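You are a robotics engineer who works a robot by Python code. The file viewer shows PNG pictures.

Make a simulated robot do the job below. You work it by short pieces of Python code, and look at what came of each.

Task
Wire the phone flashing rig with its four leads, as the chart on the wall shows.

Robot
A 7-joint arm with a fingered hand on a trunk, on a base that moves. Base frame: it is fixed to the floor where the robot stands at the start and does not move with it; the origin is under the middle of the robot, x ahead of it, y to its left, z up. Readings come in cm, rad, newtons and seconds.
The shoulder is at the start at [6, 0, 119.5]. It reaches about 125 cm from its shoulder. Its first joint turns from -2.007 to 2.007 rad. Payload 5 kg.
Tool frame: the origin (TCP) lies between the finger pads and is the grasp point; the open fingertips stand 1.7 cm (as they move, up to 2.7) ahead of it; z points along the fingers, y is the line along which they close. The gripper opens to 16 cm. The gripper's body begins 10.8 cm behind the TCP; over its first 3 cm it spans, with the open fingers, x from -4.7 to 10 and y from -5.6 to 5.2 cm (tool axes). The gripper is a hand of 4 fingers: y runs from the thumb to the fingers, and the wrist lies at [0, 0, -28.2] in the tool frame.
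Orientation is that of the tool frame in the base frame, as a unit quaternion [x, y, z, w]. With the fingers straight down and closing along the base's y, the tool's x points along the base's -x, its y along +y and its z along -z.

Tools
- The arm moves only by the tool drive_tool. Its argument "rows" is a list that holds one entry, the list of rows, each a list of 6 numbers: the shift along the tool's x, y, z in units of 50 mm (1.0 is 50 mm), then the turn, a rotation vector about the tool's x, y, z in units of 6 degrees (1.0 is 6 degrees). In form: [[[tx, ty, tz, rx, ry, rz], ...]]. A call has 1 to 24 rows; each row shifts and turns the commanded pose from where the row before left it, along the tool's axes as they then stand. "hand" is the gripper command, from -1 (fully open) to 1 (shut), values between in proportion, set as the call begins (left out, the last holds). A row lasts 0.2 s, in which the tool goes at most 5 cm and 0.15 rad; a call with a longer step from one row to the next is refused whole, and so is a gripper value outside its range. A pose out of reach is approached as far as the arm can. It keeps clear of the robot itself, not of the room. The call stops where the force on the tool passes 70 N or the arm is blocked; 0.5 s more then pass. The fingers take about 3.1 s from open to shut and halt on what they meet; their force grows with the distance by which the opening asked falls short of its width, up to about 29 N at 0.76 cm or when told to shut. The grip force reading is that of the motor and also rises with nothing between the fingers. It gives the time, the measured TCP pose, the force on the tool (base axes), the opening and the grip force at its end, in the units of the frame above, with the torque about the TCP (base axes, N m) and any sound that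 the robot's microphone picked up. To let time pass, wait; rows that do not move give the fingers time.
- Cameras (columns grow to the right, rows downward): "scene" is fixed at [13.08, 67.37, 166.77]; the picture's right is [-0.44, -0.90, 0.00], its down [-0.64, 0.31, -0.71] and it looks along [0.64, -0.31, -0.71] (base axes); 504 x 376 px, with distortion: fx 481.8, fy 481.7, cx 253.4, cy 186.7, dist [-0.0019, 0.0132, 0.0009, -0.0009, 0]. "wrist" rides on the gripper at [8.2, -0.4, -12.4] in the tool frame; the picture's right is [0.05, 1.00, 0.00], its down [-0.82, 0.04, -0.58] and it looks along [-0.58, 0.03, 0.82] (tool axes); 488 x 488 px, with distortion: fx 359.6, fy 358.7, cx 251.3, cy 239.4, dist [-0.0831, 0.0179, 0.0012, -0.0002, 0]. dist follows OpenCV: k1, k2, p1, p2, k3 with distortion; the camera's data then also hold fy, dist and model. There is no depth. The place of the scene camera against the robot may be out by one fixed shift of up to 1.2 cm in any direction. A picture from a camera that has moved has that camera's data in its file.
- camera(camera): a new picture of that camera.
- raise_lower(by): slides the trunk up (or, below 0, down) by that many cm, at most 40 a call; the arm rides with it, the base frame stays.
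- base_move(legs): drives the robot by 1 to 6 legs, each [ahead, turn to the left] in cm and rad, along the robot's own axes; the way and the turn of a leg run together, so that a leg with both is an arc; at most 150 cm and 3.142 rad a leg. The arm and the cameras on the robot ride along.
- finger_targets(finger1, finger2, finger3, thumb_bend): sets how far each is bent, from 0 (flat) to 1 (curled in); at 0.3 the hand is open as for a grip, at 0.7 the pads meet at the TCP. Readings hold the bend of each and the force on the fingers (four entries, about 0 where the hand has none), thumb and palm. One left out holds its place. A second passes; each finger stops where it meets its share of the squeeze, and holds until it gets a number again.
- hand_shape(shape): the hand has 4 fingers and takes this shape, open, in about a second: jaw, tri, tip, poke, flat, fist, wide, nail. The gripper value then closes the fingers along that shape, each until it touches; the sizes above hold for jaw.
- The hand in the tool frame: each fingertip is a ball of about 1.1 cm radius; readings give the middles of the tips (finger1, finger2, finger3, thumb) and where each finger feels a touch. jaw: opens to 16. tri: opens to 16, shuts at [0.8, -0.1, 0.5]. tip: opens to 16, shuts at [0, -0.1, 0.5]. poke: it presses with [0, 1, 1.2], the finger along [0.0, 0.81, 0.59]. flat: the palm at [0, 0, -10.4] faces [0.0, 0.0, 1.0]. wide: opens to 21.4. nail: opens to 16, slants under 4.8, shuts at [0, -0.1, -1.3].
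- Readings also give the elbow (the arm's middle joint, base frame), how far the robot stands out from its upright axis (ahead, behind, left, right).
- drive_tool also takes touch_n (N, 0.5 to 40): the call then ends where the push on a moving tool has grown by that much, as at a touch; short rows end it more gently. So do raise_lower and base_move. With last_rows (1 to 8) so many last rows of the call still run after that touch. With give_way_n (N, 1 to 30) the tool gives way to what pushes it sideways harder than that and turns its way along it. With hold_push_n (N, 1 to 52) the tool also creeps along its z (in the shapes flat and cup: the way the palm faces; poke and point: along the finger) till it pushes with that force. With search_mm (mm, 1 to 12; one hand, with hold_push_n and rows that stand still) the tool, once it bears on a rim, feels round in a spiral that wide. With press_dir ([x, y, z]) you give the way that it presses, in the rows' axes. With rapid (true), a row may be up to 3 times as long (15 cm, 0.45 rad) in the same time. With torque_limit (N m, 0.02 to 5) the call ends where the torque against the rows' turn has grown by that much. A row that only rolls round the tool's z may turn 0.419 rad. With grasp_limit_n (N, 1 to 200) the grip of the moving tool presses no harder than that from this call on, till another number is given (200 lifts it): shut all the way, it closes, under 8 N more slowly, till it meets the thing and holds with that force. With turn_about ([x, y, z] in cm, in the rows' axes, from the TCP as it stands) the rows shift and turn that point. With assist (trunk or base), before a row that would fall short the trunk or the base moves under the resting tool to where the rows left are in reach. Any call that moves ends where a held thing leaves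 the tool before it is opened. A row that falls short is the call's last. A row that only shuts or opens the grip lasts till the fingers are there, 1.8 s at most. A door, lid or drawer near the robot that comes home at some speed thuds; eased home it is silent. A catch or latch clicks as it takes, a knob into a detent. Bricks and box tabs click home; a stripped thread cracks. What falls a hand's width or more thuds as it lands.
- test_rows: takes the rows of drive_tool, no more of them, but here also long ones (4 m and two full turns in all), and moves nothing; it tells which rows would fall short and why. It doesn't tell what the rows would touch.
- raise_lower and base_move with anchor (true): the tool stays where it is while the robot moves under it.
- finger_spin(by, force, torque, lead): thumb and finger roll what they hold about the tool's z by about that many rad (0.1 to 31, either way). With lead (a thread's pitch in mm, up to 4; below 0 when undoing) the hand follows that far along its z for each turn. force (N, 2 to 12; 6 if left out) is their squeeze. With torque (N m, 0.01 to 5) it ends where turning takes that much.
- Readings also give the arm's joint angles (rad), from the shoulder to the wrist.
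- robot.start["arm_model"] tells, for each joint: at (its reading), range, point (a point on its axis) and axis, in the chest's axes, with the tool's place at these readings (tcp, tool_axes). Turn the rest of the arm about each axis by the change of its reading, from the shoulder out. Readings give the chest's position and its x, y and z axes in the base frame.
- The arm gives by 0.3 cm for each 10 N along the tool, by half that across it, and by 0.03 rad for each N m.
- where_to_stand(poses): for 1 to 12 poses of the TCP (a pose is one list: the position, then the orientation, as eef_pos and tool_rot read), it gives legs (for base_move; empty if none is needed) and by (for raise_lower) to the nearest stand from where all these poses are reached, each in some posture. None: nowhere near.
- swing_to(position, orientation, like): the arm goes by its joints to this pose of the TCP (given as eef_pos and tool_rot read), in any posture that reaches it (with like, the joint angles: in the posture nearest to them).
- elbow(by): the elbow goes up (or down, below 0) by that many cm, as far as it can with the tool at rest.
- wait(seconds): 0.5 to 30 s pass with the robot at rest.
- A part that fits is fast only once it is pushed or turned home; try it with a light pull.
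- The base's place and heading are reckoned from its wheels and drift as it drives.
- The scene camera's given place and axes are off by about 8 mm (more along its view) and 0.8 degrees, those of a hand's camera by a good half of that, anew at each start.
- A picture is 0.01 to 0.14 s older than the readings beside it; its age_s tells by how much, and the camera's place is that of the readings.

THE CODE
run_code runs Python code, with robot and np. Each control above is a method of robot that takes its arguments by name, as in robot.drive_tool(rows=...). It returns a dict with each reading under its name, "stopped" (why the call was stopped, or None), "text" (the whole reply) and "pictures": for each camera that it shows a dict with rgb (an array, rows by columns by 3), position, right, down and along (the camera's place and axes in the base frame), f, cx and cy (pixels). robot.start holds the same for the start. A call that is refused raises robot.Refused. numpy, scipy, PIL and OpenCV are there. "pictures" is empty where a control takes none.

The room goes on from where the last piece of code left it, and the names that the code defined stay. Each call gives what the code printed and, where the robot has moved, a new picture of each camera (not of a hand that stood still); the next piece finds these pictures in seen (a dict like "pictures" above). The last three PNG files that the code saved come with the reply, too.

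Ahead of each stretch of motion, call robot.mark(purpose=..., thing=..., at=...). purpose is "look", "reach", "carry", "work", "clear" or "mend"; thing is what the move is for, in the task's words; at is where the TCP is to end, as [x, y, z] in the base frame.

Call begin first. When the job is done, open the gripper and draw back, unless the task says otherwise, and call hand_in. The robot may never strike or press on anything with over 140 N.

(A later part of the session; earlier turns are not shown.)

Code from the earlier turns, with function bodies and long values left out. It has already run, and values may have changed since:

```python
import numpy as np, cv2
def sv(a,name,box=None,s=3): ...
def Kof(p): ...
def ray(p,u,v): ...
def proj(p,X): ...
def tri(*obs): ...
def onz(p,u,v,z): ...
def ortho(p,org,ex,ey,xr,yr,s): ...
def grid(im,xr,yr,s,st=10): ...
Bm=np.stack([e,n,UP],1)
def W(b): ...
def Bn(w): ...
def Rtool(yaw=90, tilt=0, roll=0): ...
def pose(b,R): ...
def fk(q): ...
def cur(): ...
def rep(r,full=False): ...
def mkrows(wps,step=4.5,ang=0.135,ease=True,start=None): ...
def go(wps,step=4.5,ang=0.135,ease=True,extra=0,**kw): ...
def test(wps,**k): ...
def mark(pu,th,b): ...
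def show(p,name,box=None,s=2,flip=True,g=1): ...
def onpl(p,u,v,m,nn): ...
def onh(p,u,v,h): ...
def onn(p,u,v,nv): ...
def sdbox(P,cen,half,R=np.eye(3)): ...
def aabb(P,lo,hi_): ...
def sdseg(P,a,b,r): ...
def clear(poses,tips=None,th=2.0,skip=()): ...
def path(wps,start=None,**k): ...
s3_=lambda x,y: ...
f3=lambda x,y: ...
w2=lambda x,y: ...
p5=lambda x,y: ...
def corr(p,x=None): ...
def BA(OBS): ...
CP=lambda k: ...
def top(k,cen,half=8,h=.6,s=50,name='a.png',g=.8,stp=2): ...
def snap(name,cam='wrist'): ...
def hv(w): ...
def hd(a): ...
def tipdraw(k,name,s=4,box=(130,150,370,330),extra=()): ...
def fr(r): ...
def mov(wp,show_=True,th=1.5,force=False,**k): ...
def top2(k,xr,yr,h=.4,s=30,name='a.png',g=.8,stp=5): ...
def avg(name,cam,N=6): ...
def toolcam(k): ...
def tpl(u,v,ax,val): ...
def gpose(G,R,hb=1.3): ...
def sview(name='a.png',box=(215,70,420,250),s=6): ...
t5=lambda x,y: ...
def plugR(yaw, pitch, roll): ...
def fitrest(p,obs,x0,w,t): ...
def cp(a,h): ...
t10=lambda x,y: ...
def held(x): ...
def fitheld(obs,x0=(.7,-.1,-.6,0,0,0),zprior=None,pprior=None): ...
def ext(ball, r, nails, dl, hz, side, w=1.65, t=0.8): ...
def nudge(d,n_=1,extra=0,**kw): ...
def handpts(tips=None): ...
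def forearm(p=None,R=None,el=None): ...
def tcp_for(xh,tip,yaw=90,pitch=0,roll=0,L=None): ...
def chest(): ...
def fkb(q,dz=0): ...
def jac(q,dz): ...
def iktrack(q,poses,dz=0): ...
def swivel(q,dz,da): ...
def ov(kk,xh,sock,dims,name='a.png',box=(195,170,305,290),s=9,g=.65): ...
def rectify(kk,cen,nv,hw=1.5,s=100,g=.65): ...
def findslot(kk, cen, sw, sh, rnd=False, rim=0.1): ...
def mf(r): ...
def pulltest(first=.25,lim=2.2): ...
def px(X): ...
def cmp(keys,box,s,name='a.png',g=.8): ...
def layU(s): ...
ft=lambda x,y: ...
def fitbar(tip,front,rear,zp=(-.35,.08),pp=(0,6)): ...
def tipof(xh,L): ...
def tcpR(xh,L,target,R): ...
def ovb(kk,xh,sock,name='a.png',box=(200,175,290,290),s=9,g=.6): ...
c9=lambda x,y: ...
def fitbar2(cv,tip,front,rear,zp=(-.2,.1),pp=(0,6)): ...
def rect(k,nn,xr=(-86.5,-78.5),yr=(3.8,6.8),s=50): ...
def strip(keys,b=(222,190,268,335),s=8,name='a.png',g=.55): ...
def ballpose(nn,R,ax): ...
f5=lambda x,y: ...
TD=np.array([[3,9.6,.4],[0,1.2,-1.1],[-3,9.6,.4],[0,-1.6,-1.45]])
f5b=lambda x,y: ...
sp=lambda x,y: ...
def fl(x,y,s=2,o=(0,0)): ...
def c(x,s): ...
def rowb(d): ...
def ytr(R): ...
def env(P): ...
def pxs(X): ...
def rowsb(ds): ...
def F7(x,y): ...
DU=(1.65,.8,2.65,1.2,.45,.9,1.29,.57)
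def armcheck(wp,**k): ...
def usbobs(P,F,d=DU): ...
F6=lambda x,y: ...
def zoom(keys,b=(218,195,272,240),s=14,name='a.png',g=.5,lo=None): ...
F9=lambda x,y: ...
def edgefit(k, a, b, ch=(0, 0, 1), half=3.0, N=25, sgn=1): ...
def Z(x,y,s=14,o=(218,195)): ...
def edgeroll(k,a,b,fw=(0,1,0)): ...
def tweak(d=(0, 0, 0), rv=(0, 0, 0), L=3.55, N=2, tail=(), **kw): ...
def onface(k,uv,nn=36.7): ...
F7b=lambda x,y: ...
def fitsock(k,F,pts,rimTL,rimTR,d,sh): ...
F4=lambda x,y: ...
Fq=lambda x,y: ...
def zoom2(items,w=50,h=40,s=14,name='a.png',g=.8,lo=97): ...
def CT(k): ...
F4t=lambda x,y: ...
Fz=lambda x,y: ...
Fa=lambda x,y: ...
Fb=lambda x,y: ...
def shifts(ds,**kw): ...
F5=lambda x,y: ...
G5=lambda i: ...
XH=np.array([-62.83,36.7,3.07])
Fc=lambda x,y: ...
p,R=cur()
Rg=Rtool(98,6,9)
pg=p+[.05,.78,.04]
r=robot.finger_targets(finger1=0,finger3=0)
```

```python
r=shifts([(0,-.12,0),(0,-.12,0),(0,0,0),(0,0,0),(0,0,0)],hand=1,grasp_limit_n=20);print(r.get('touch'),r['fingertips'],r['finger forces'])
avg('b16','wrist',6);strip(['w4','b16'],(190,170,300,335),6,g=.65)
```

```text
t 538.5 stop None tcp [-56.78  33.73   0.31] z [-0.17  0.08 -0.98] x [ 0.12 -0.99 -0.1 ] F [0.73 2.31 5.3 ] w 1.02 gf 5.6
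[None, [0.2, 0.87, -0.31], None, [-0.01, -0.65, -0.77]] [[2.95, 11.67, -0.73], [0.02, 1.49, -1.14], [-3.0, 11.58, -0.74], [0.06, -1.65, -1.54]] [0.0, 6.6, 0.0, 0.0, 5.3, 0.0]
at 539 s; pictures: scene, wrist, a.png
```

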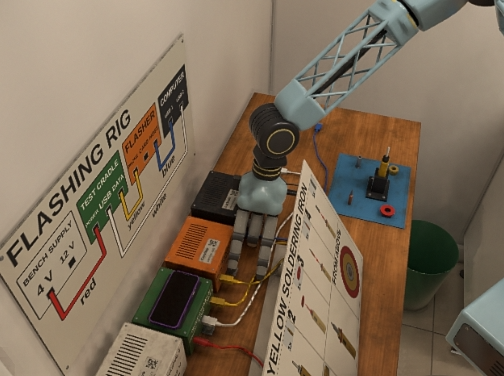

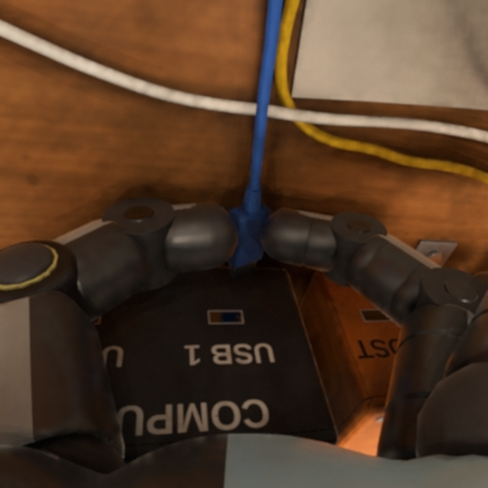

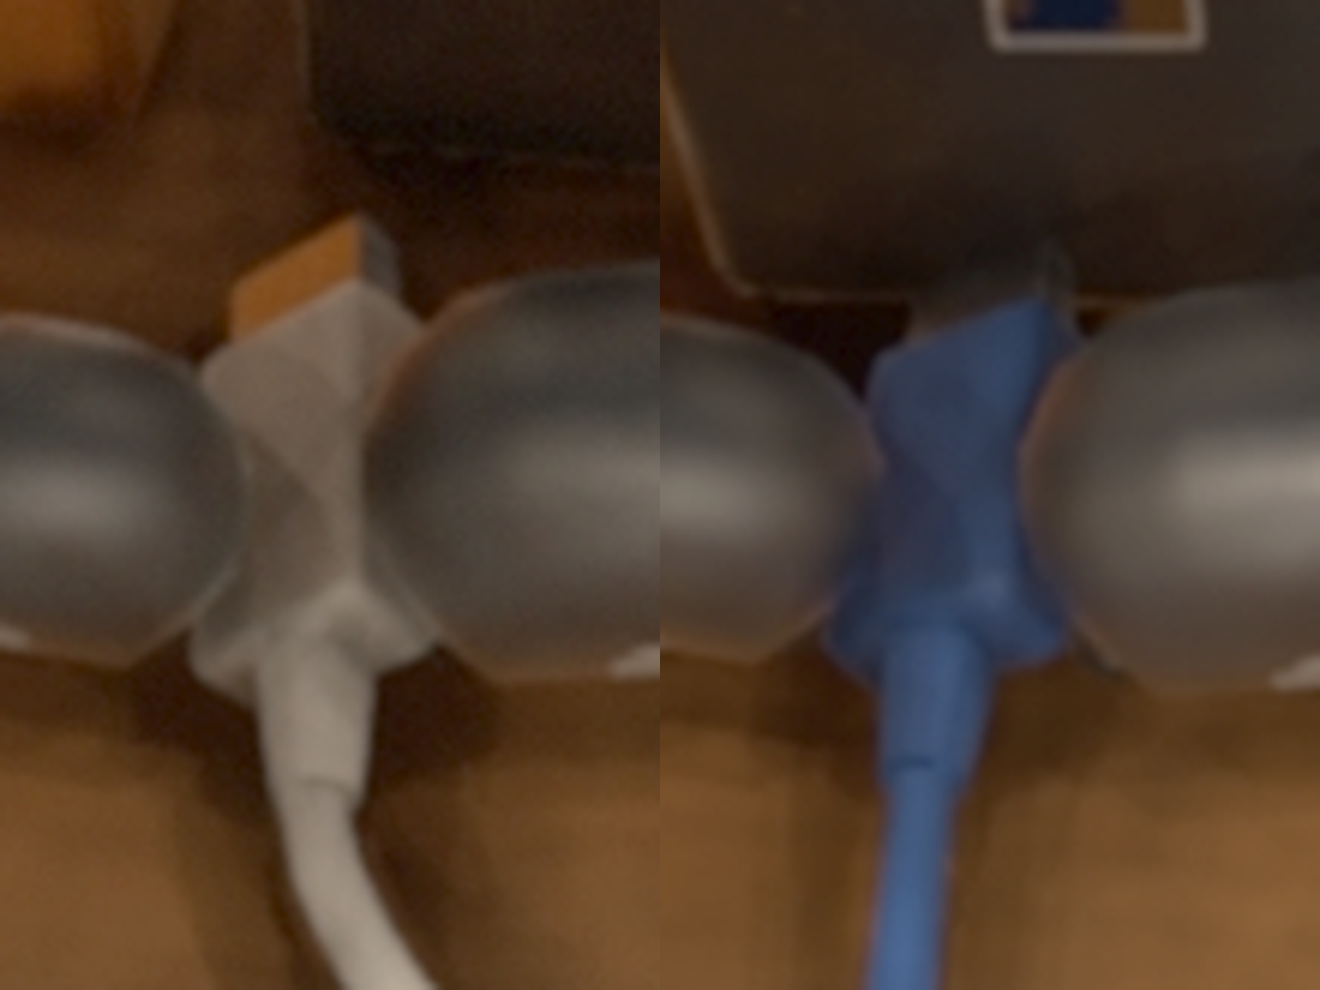

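```python
mark('carry','blue lead to FLASHER HOST',np.array([-62.9,33.2,3.]))
r=shifts([(0,-.1,.3),(0,-.2,.6),(0,-.3,.8),(0,-.2,.6),(0,0,0),(0,0,0)],hand=1,grasp_limit_n=24);print(r.get('touch'),r['fingertips'],r['finger forces'])
avg('b17','wrist',6);strip(['b16','b17'],(190,170,300,335),6,g=.65)
```

```text
t 540.2 stop None tcp [-56.91  32.71   2.44] z [-0.17  0.08 -0.98] x [ 0.12 -0.99 -0.1 ] F [ 0.15  0.28 -0.3 ] w 0.73 gf 16.2
[None, [0.08, 0.87, -0.09], None, [-0.18, -0.74, -0.57]] [[3.01, 11.26, -0.45], [0.03, 1.52, -1.09], [-2.99, 11.46, -0.59], [-0.01, -1.59, -1.53]] [0.0, 13.1, 0.1, 0.0, 12.0, 0.0]
at 540 s; pictures: scene, wrist, a.png
```

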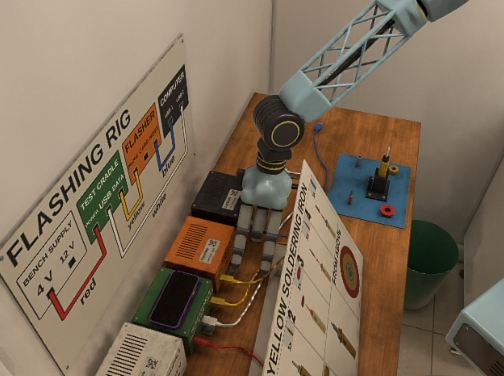

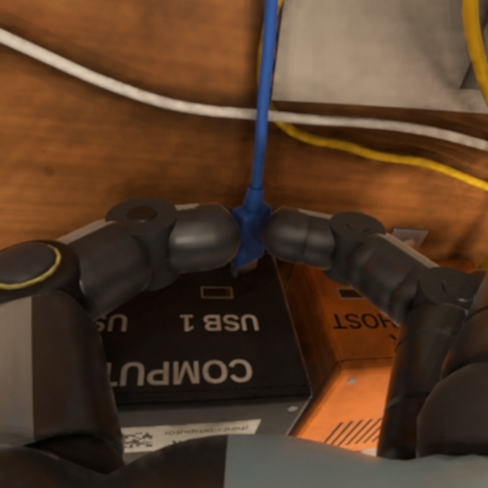

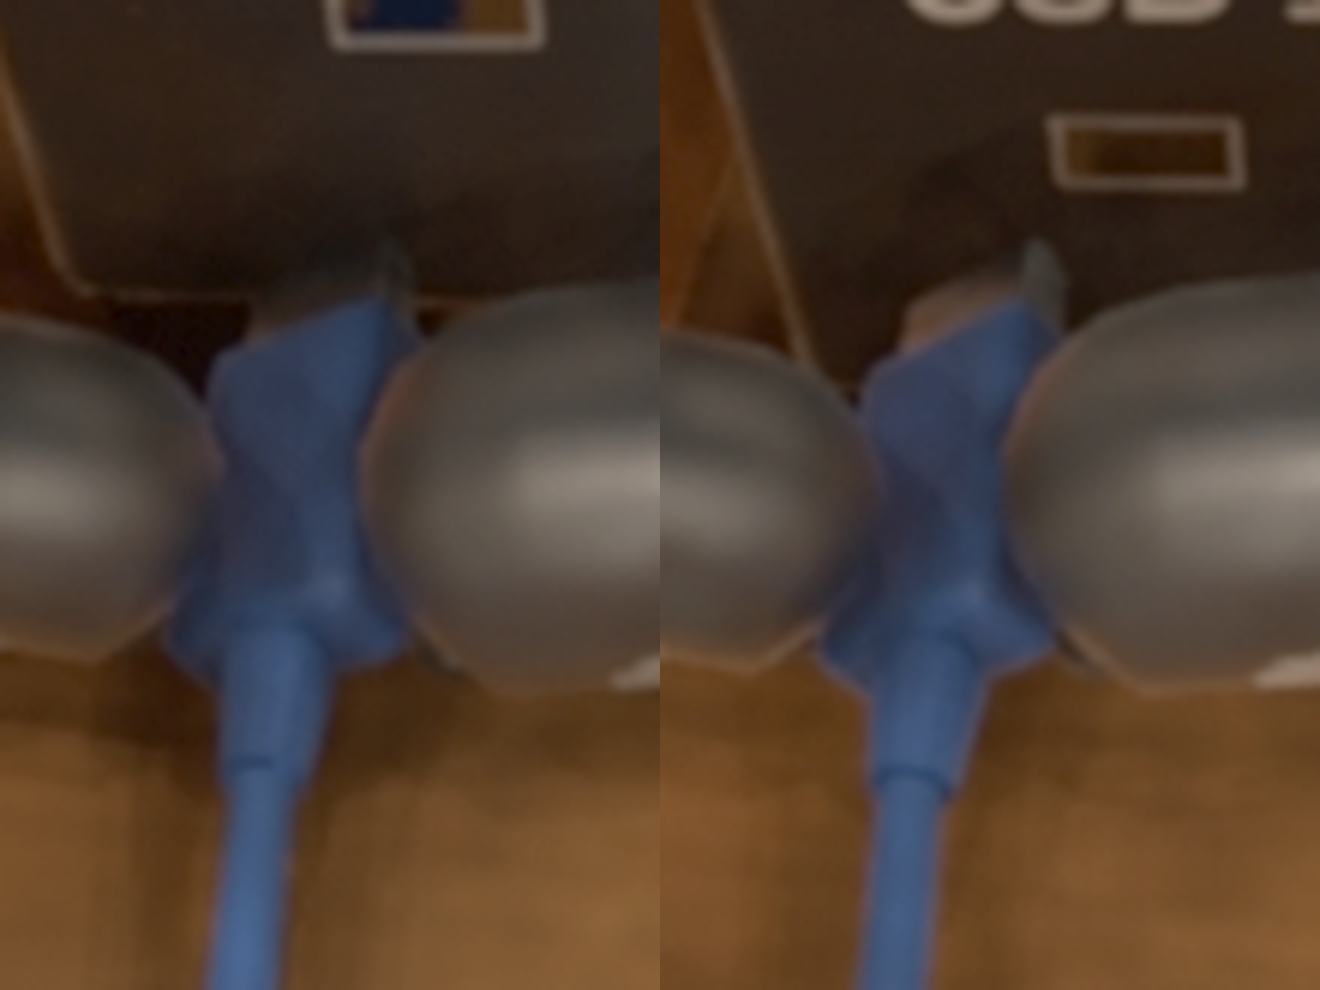

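```python
r=robot.finger_targets(finger1=0,finger3=0);rep(r);print(r.get('touch'),r['fingertips'],r['finger forces'])
avg('b18','wrist',8);zoom(['w4','b18'],b=(208,200,273,305),s=11,g=.6,lo=97)
```

```text
t 541.1 stop None tcp [-56.9   32.71   2.44] z [-0.17  0.08 -0.98] x [ 0.12 -0.99 -0.1 ] F [-0.28  0.01  0.4 ] w 12.86 gf 14.3
[None, [0.04, 0.85, -0.18], None, [-0.27, -0.72, -0.61]] [[2.99, 12.51, -1.44], [0.03, 1.52, -1.09], [-3.04, 12.36, -1.36], [0.0, -1.56, -1.53]] [0.0, 14.9, 0.0, 0.0, 13.6, 0.0]
at 541 s; pictures: scene, wrist, a.png
```

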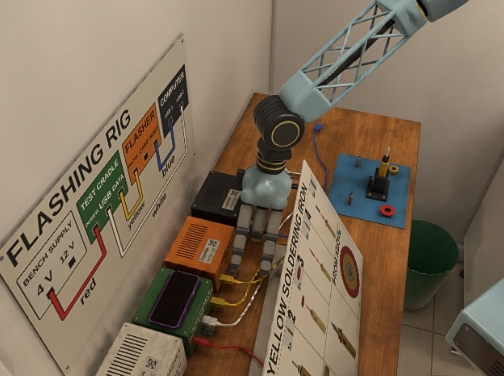

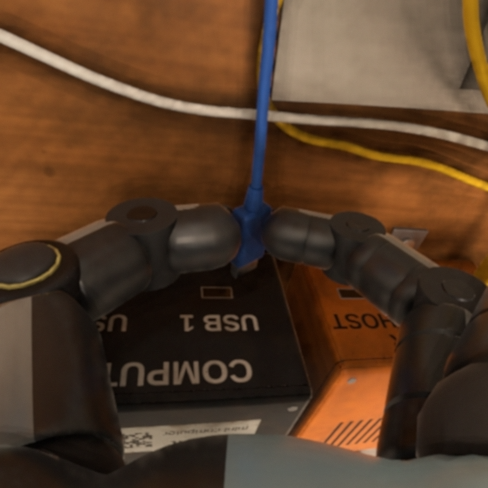

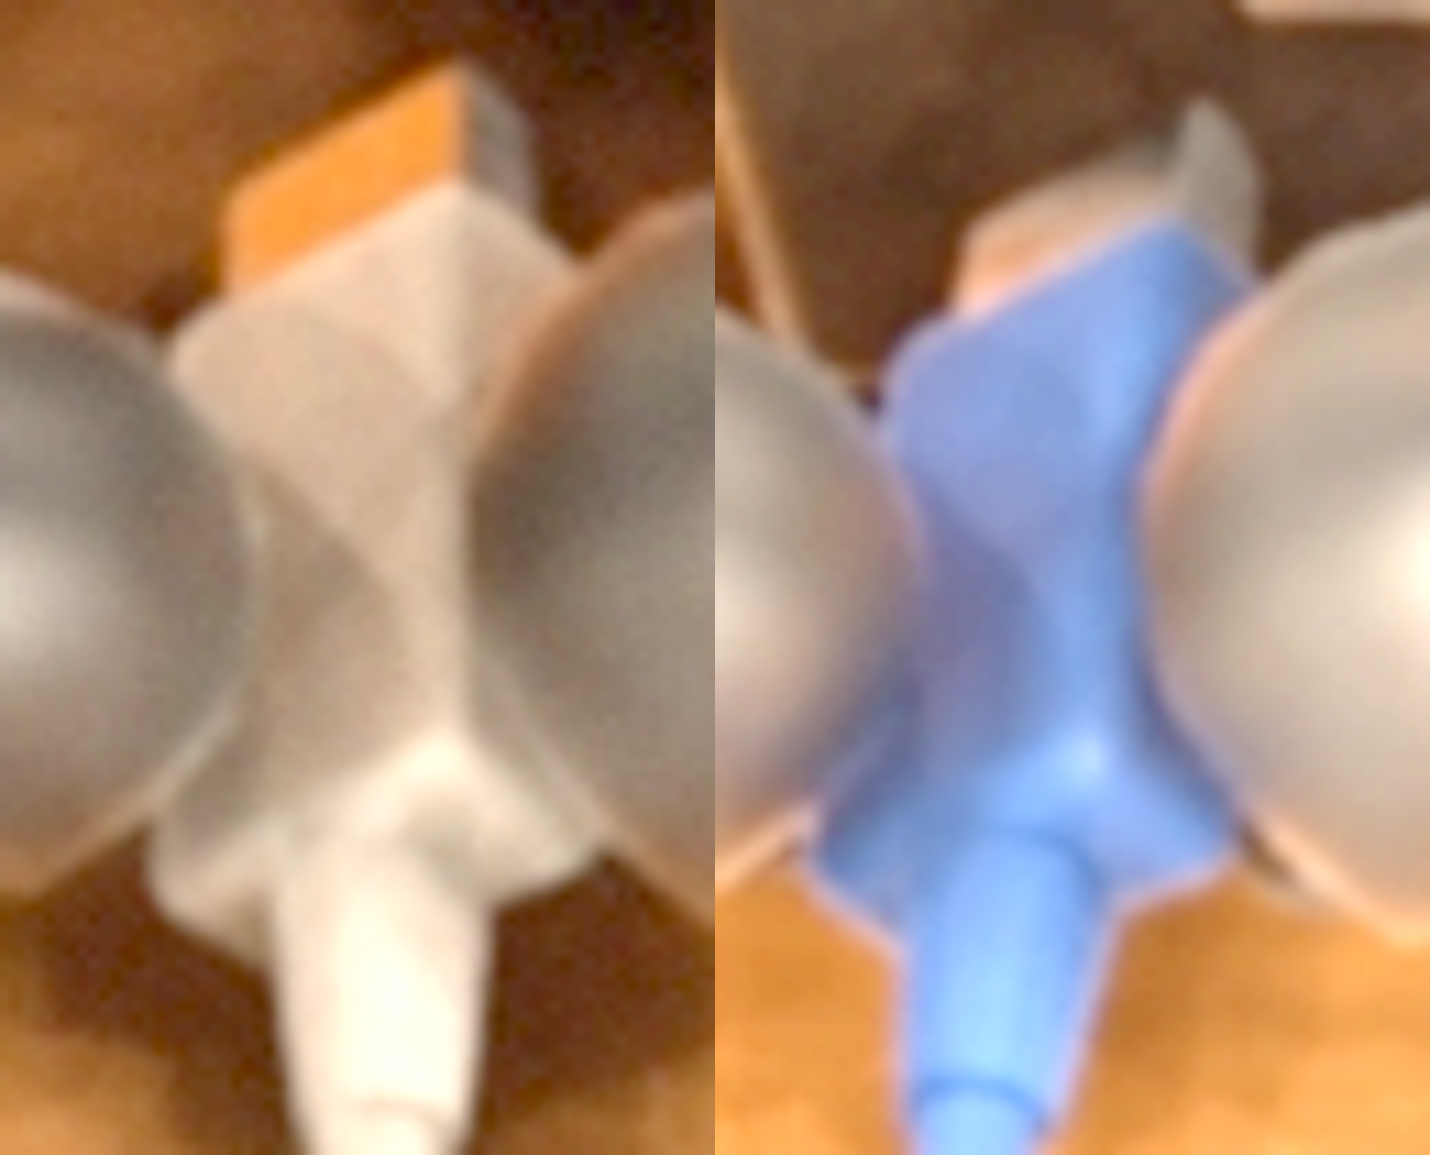

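```python
Fd=lambda i:(lambda x,y:(487-(208+(x-715*i)/11-.5),487-(200+y/11-.5)))
xw=fitheld(usbobs(dict(tTL=(225,195),tTR=(462,60),tBR=(530,125),fTL=(170,340),fTR=(460,178),rTL=(145,890),rTR=(450,745),rBR=(600,845)),Fd(0),DU),(.7,0,-.2,0,-3,-38),zprior=(-.15,.1))
xh=fitheld(usbobs(dict(tTL=(968,228),tTR=(1200,92),tBR=(1265,170),fTL=(890,355),fTR=(1178,208),rTL=(805,865),rTR=(1095,745),rBR=(1240,855)),Fd(1),DU),(.6,0,-.2,-5,-6,-36),zprior=(-.1,.1))
print(tipof(xh,3.55))
pt,Rt=tcp_for(xh,XH+[0,-.65,0],90,0,0,3.55);print(pt,ytr(Rt))
print([clear([(pt+[0,d,0],Rt)],th=1.2) for d in(0,.65,1.55)])
wp=[(np.array([-58,32.7,3.8]),Rtool(97,6,17)),(np.array([-61,32.8,3.7]),Rtool(96,5,31)),(pt,Rt)]
print(clear(path(wp,step=1.8)),armcheck(wp,step=1.8))
```

```text
held [  0.58  -0.12  -0.     1.18  -1.37 -42.82] sd [0.06 0.01 0.08 0.32 0.58 0.9 ] rms 0.848689399704641
held [  0.52   0.12   0.1   -4.51  -4.27 -43.3 ] sd [0.06 0.01 0.09 0.32 0.55 0.86] rms 1.002476323168244
[-3.01 -0.15  0.36]
[-62.68  33.02   3.11] [96.14  8.47 42.8 ]
[{'computer': (-0.09, 'palm', 0), 'table': (0.93, 'th', 0)}, {'computer': (-0.09, 'palm', 0), 'table': (0.93, 'th', 0)}, {'flasher': (0.9, 'th', 0), 'computer': (-0.09, 'palm', 0), 'table': (0.93, 'th', 0)}]
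{'flasher': (1.54, 'f3', 0), 'pPHONE': (1.72, 'f3', 0), 'computer': (-0.09, 'palm', 18), 'table': (0.93, 'th', 18)} ([3.3, 4.1, 5.2, 5.7, 6.4, 7.4, 8.1], array([ 0.62,  1.53,  1.2 ,  1.82, -0.82,  0.86, -1.52]), array([-25.2,  -8.1,  40.5]))
at 541 s; pictures: none, as the robot has not moved
```

```python
pt,Rt=tcp_for(xh,XH+[0,-.65,0],90,0,-4.8,3.55);print(pt,ytr(Rt))
wp=[(np.array([-58,32.7,3.8]),Rtool(97,6,17)),(np.array([-61,32.8,3.7]),Rtool(96,7,30)),(pt,Rt)]
mark('carry','blue lead to FLASHER HOST',pt)
r=mov(wp,step=1.6,ang=.1)
if r:
    print(r.get('touch'),r['finger forces'],r['fingertips'])
    avg('b19','wrist',8);ov('b19',xh,XH,DU,box=(190,170,310,300),s=7)
```

```text
[-62.68  33.02   3.13] [95.72  7.81 38.02]
clear {'computer': (0.78, 'palm', 21), 'table': (1.3, 'th', 21)}
t 543.0 stop None tcp [-62.44  33.02   3.37] z [-0.62  0.08 -0.78] x [ 0.01 -0.99 -0.11] F [-0.45 -0.55 -0.3 ] w 12.85 gf 14.4
[None, [0.07, 0.84, -0.06], None, [-0.04, -0.64, -0.69]] [0.1, 15.6, 0.0, 0.1, 14.1, 0.0] [[2.99, 12.51, -1.44], [0.06, 1.46, -1.04], [-3.01, 12.48, -1.48], [0.0, -1.56, -1.53]]
at 543 s; pictures: scene, wrist, a.png
```

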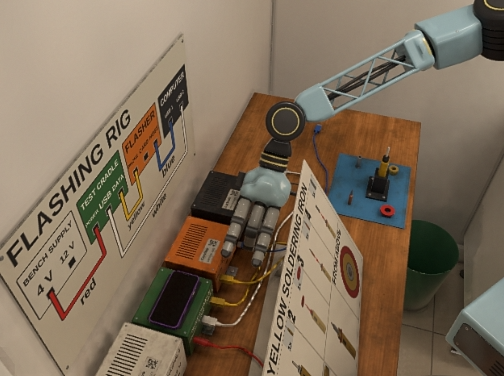

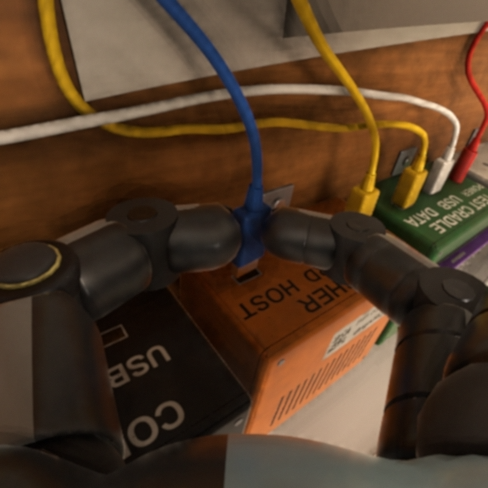

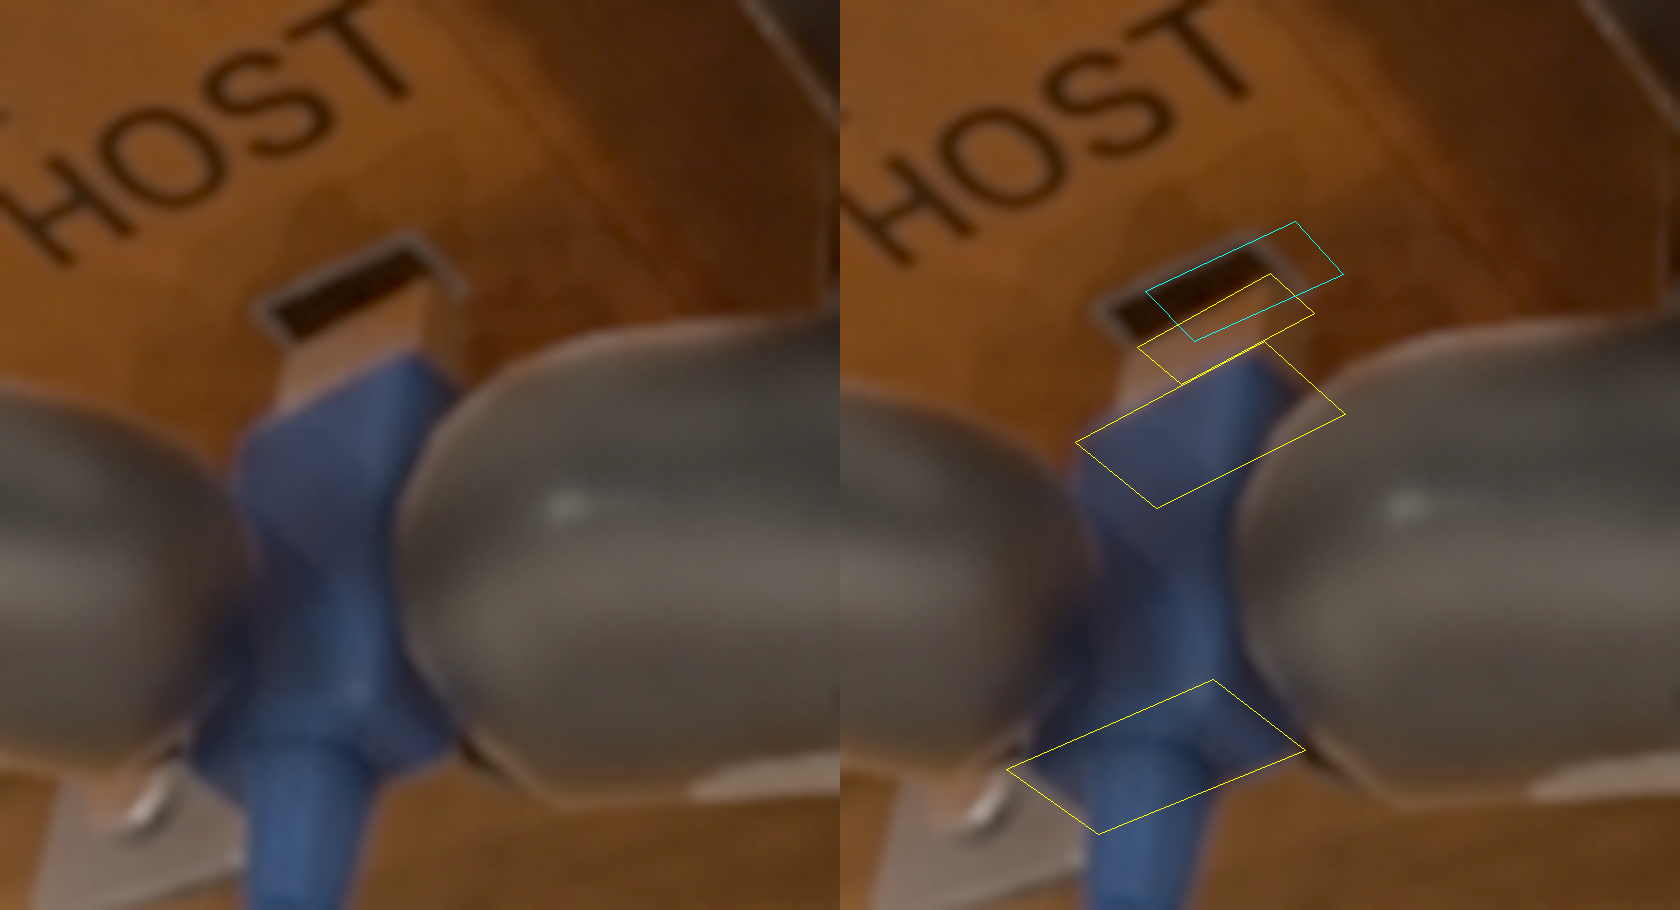

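```python
zoom(['w11','b19'],b=(218,195,272,240),s=18,g=.7,lo=95)
p,R=cur();Rb=Bm.T@R@held(xh)[1];print('tip',p+Bm.T@R@tipof(xh,3.55),Rb[:,0])
f=lambda x,y:(190+x/7-.5,170+y/7-.5)
a,b,s_=edgefit('b19',f(280,416),f(400,352),ch=(-1,0,1),sgn=1,half=2.5);print('body front',a,b,s_,edgeroll('b19',a,b,Rb[:,0]))
a,b,s_=edgefit('b19',f(305,338),f(415,281),ch=(1,.5,0),sgn=1,half=2.);print('nose',a,b,s_,edgeroll('b19',a,b,Rb[:,0]))
a,b,s_=edgefit('b19',f(285,303),f(395,250),ch=(1,1,1),sgn=-1,half=2);print('rim',a,b,s_,edgeroll('b19',a,b))
```

```text
tip [-62.58  36.05   3.34] [0.   1.   0.01]
body front [229.4  228.74] [246.64 219.79] 0.09485938614230639 4.069144824654347
nose [233.36 218.35] [248.96 209.99] 0.06453873215593187 3.993507285342074
rim [230.16 212.67] [246.02 205.4 ] 0.042034565187707845 -0.41670045799293937
at 543 s; pictures: a.png
```

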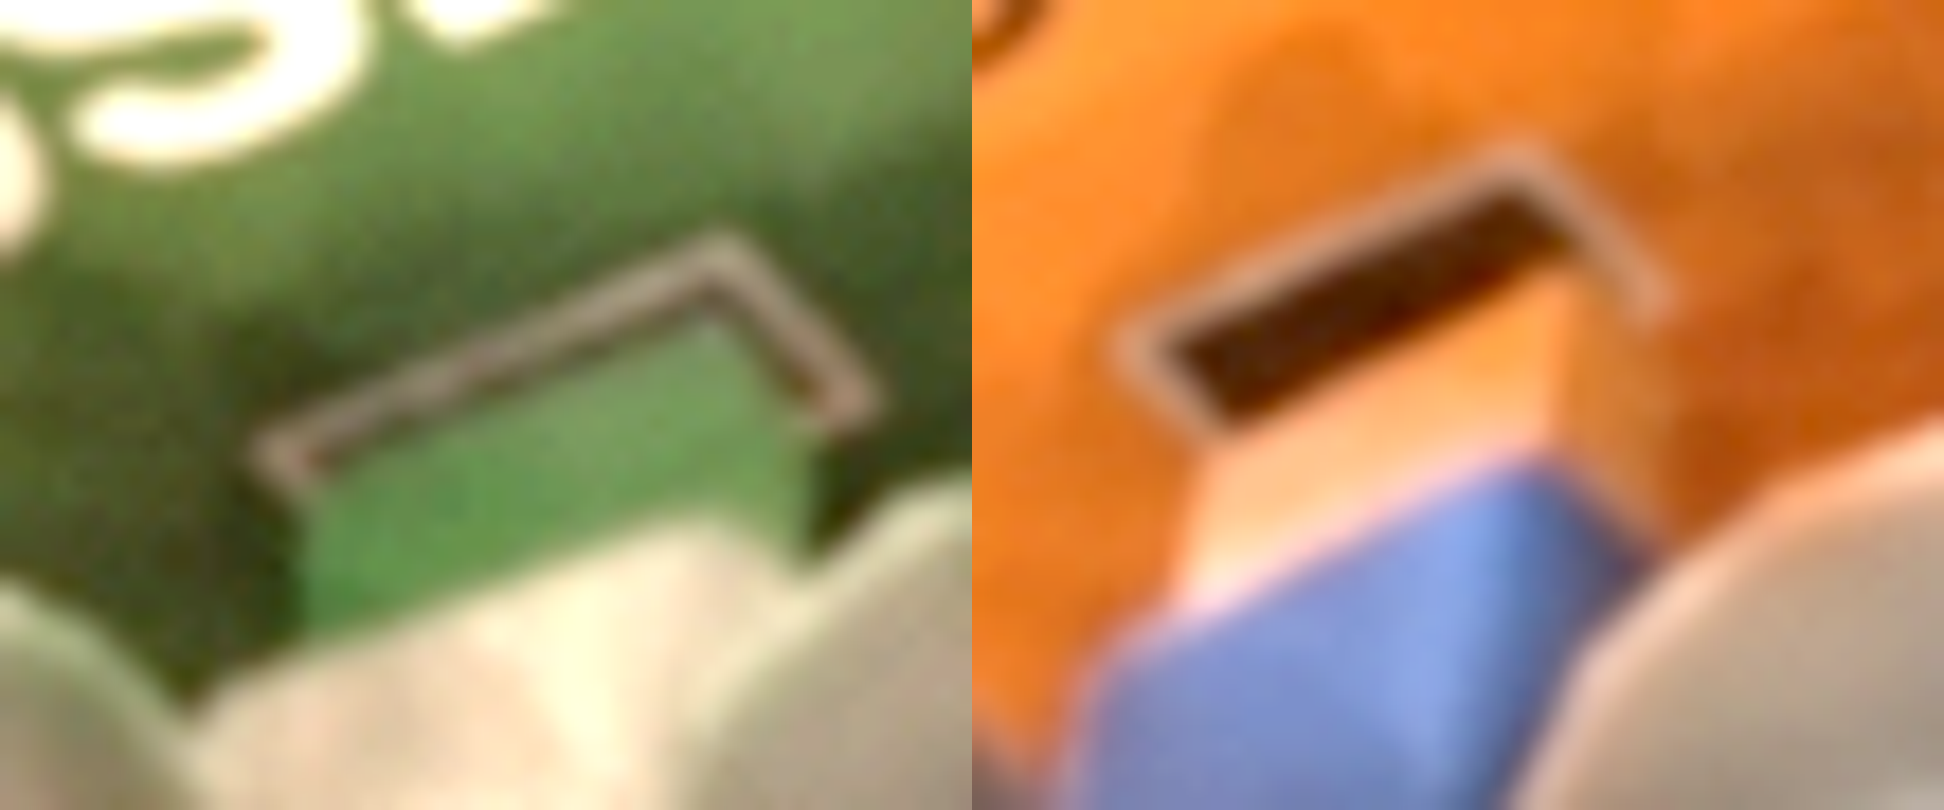

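```python
F7b=lambda x,y:(487-(190+x/7-.5),487-(170+y/7-.5))
Fz=lambda x,y:(487-(218+(x-972)/18-.5),487-(195+y/18-.5))
ob=usbobs(dict(tTL=(1205,450),tTR=(1578,250),fTL=(1090,672),fTR=(1540,440)),Fz,DU)+usbobs(dict(rTL=(185,765),rTR=(360,690),rBR=(460,748)),F7b,DU)
xh=fitheld(ob,xh,zprior=(.05,.1))
Rb=Bm.T@R@held(xh)[1];tp=p+Bm.T@R@tipof(xh,3.55);print('tip',tp,Rb[:,0],Rb[:,1])
a,b,s_=edgefit('b19',f(305,338),f(415,281),ch=(1,.5,0),sgn=1,half=2.);print('nose',edgeroll('b19',a,b,Rb[:,0]))
TL=onface('b19',Fz(1160,350));TR=onface('b19',Fz(1520,180));S=(TL+TR)/2-[0,0,.285];print(TL,TR,S)
print(onface('b19',Fz(1105,345)),onface('b19',Fz(1530,135)),onface('b19',Fz(1680,305)))
```

```text
held [  0.42   0.13   0.29  -4.43  -2.71 -45.29] sd [0.06 0.01 0.09 0.35 0.6  0.91] rms 1.0118816445336345
tip [-62.64  36.17   3.28] [0.02 1.   0.03] [-0.99  0.02 -0.12]
nose 4.668416880994677
[-63.83  36.7    3.33] [-62.59  36.7    3.34] [-63.21  36.7    3.05]
[-63.95  36.7    3.43] [-62.47  36.7    3.46] [-62.48  36.7    2.75]
at 543 s; pictures: none, as the robot has not moved
```

```python
r=tweak((-.5,.28,-.2),(-.8,4.4,.5),L=3.55,N=3,touch_n=3)
print(r.get('touch'),r['finger forces'],clear([cur()],th=1.))
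avg('b20','wrist',8);zoom(['b19','b20'],b=(218,195,272,240),s=18,g=.7,lo=95)
p,R=cur();print('tip',p+Bm.T@R@tipof(xh,3.55),ytr(R))
```

```text
t 544.1 stop None tcp [-62.94  33.42   3.14] z [-0.68  0.07 -0.73] x [ 0.01 -0.99 -0.1 ] F [ 0.69 -0.45  0.5 ] w 12.85 gf 14.7
[None, [0.11, 0.93, -0.19], None, [-0.05, -0.69, -0.71]] [0.0, 15.5, 0.1, 0.0, 14.3, 0.0] {'computer': (0.0, 'palm', 0), 'table': (0.99, 'th', 0)}
tip [-63.18  36.56   3.02] [95.96  7.88 42.36]
at 544 s; pictures: scene, wrist, a.png
```

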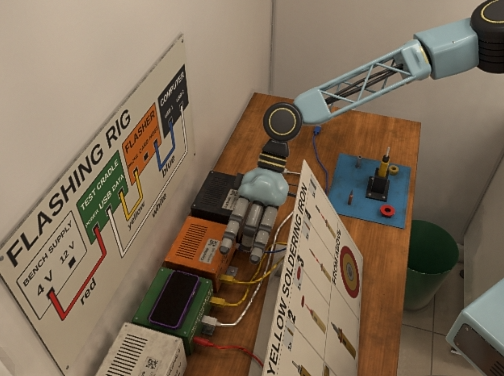

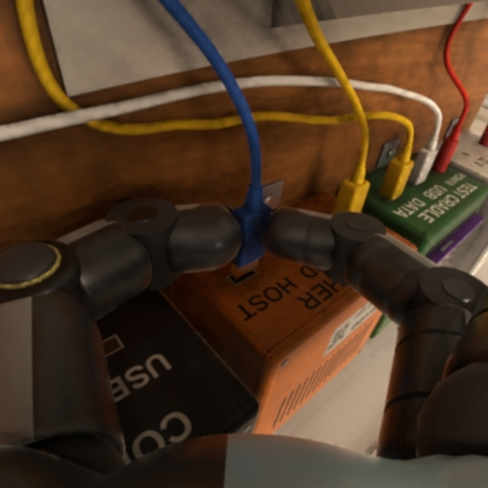

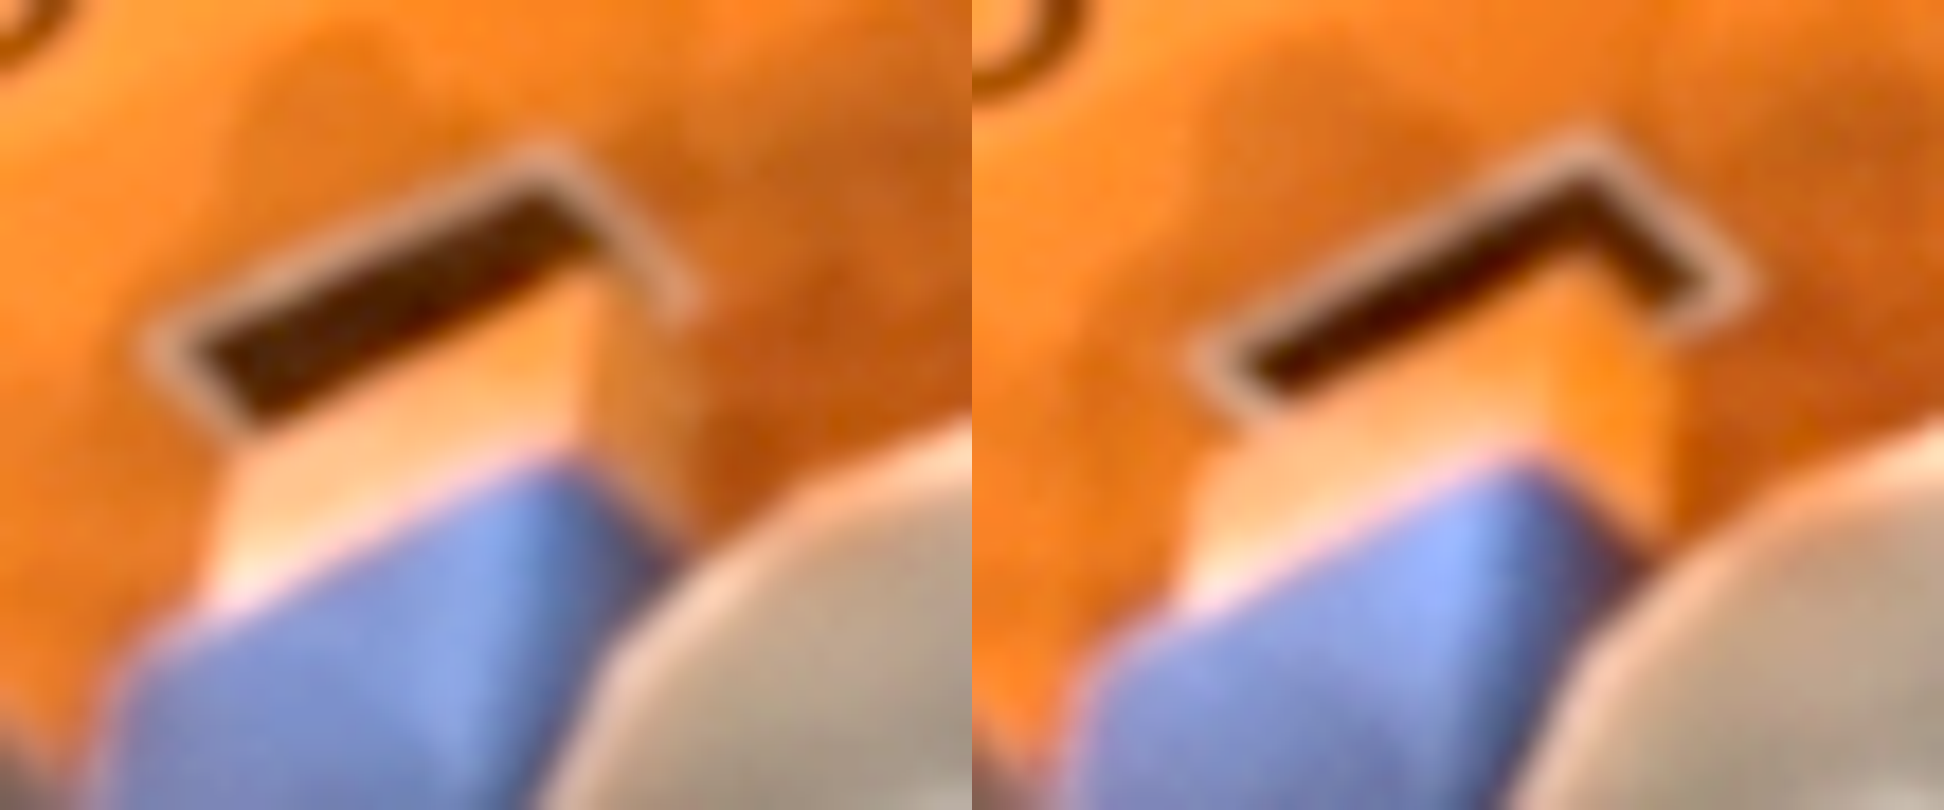

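```python
mark('work','blue lead into FLASHER HOST',cur()[0]+[0,1.1,0])
r=shifts([(.07,.1,.02),(0,.15,0),(0,.15,0),(0,.15,0)],touch_n=3)
print(r.get('touch'),r['finger forces'])
avg('b21','wrist',8);zoom(['b20','b21'],b=(218,195,272,240),s=18,g=.7,lo=95)
```

```text
t 545.6 stop stopped in row 4: the force on the tool changed by as much as was asked; the commanded pose now lies on the row's line, as far along as the tool got tcp [-62.9   33.89   2.89] z [-0.68  0.07 -0.73] x [ 0.01 -0.99 -0.1 ] F [ 0.49 -0.09  0.3 ] w 12.85 gf 16.2
[None, [0.1, 0.92, -0.08], None, [-0.2, -0.7, -0.57]] [0.0, 16.5, 0.0, 0.0, 15.3, 0.1]
at 546 s; pictures: scene, wrist, a.png
```

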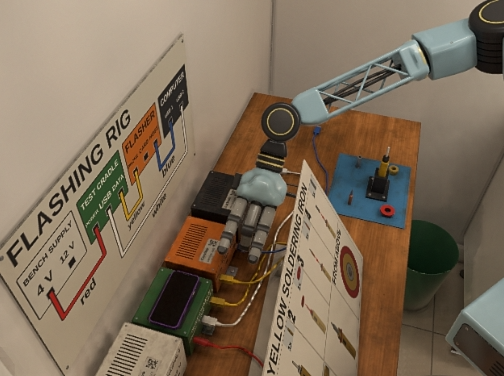

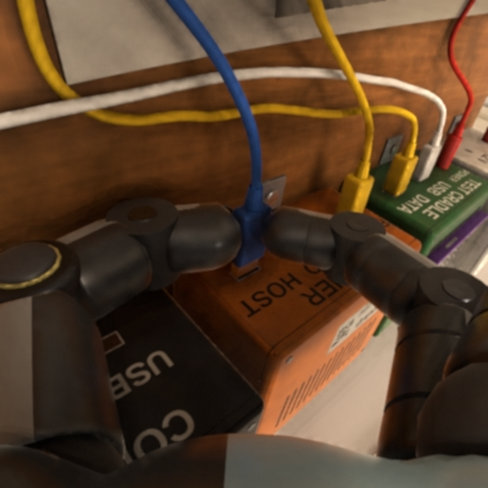

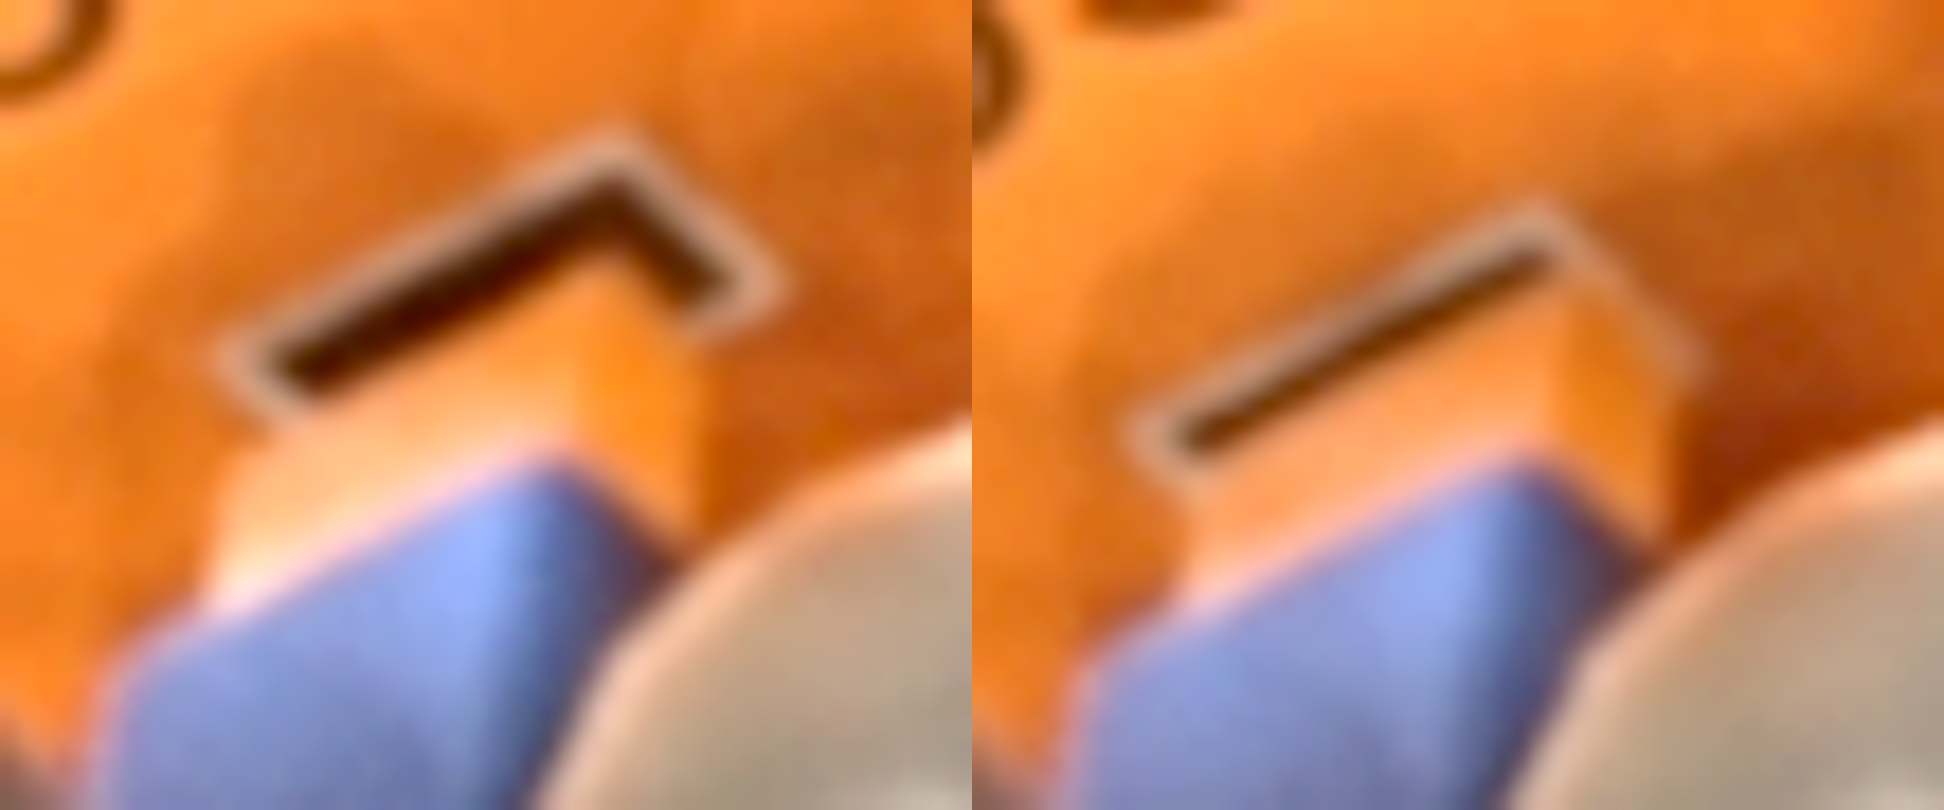

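```python
r=shifts([(-.02,-.02,.1),(0,.1,0),(0,.13,0),(0,.13,0),(0,.13,0)],touch_n=4)
print(r.get('touch'),r['finger forces'])
avg('b22','wrist',8);zoom(['b21','b22'],b=(218,195,272,240),s=18,g=.7,lo=95)
```

```text
t 547.1 stop stopped in row 5: the force on the tool changed by as much as was asked; the commanded pose now lies on the row's line, as far along as the tool got tcp [-63.07  33.81   3.07] z [-0.68  0.07 -0.73] x [ 0.01 -0.99 -0.1 ] F [-0.01 -0.28 -0.4 ] w 12.96 gf 16.7
[None, [-0.07, 0.9, -0.08], None, [-0.2, -0.68, -0.53]] [0.0, 15.3, 0.0, 0.1, 17.8, 0.0]
at 547 s; pictures: scene, wrist, a.png
```

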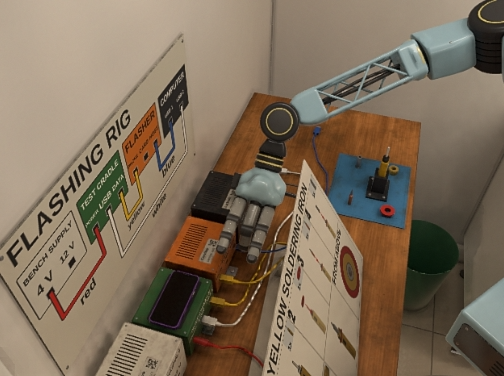

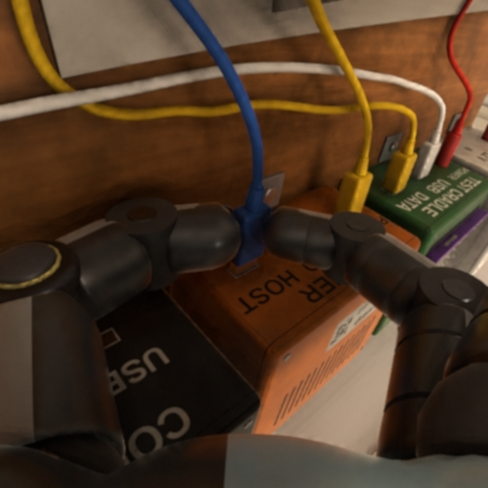

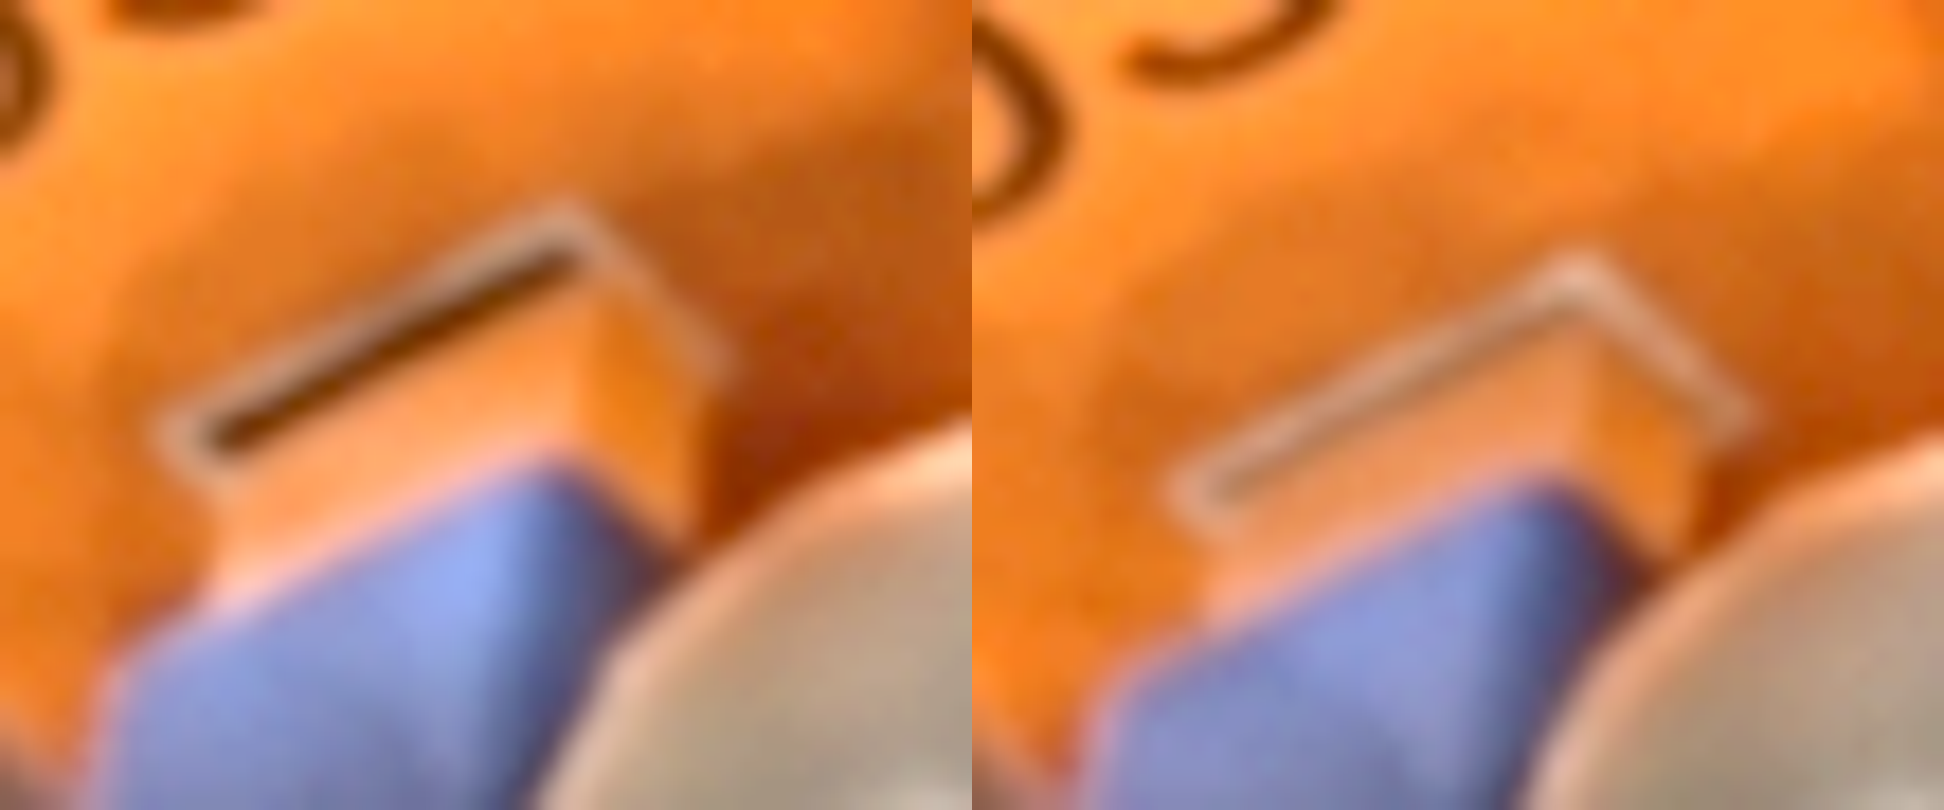

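```python
r=shifts([(.04,.1,-.03)]+[(0,.17,0)]*5,touch_n=12)
print(r.get('touch'),r['finger forces'])
avg('b23','wrist',8);strip(['b22','b23'],(190,170,300,335),6,g=.6)
```

```text
t 549.1 stop stopped in row 6: the force on the tool changed by as much as was asked; the commanded pose now lies on the row's line, as far along as the tool got tcp [-63.12  34.47   2.96] z [-0.68  0.07 -0.73] x [ 0.01 -0.99 -0.1 ] F [-0.42  1.93 -1.  ] w 12.95 gf 16.8
[None, [-0.15, 0.93, -0.13], None, [-0.19, -0.72, -0.58]] [0.1, 16.2, 0.0, 0.0, 16.6, 1.6]
at 549 s; pictures: scene, wrist, a.png
```

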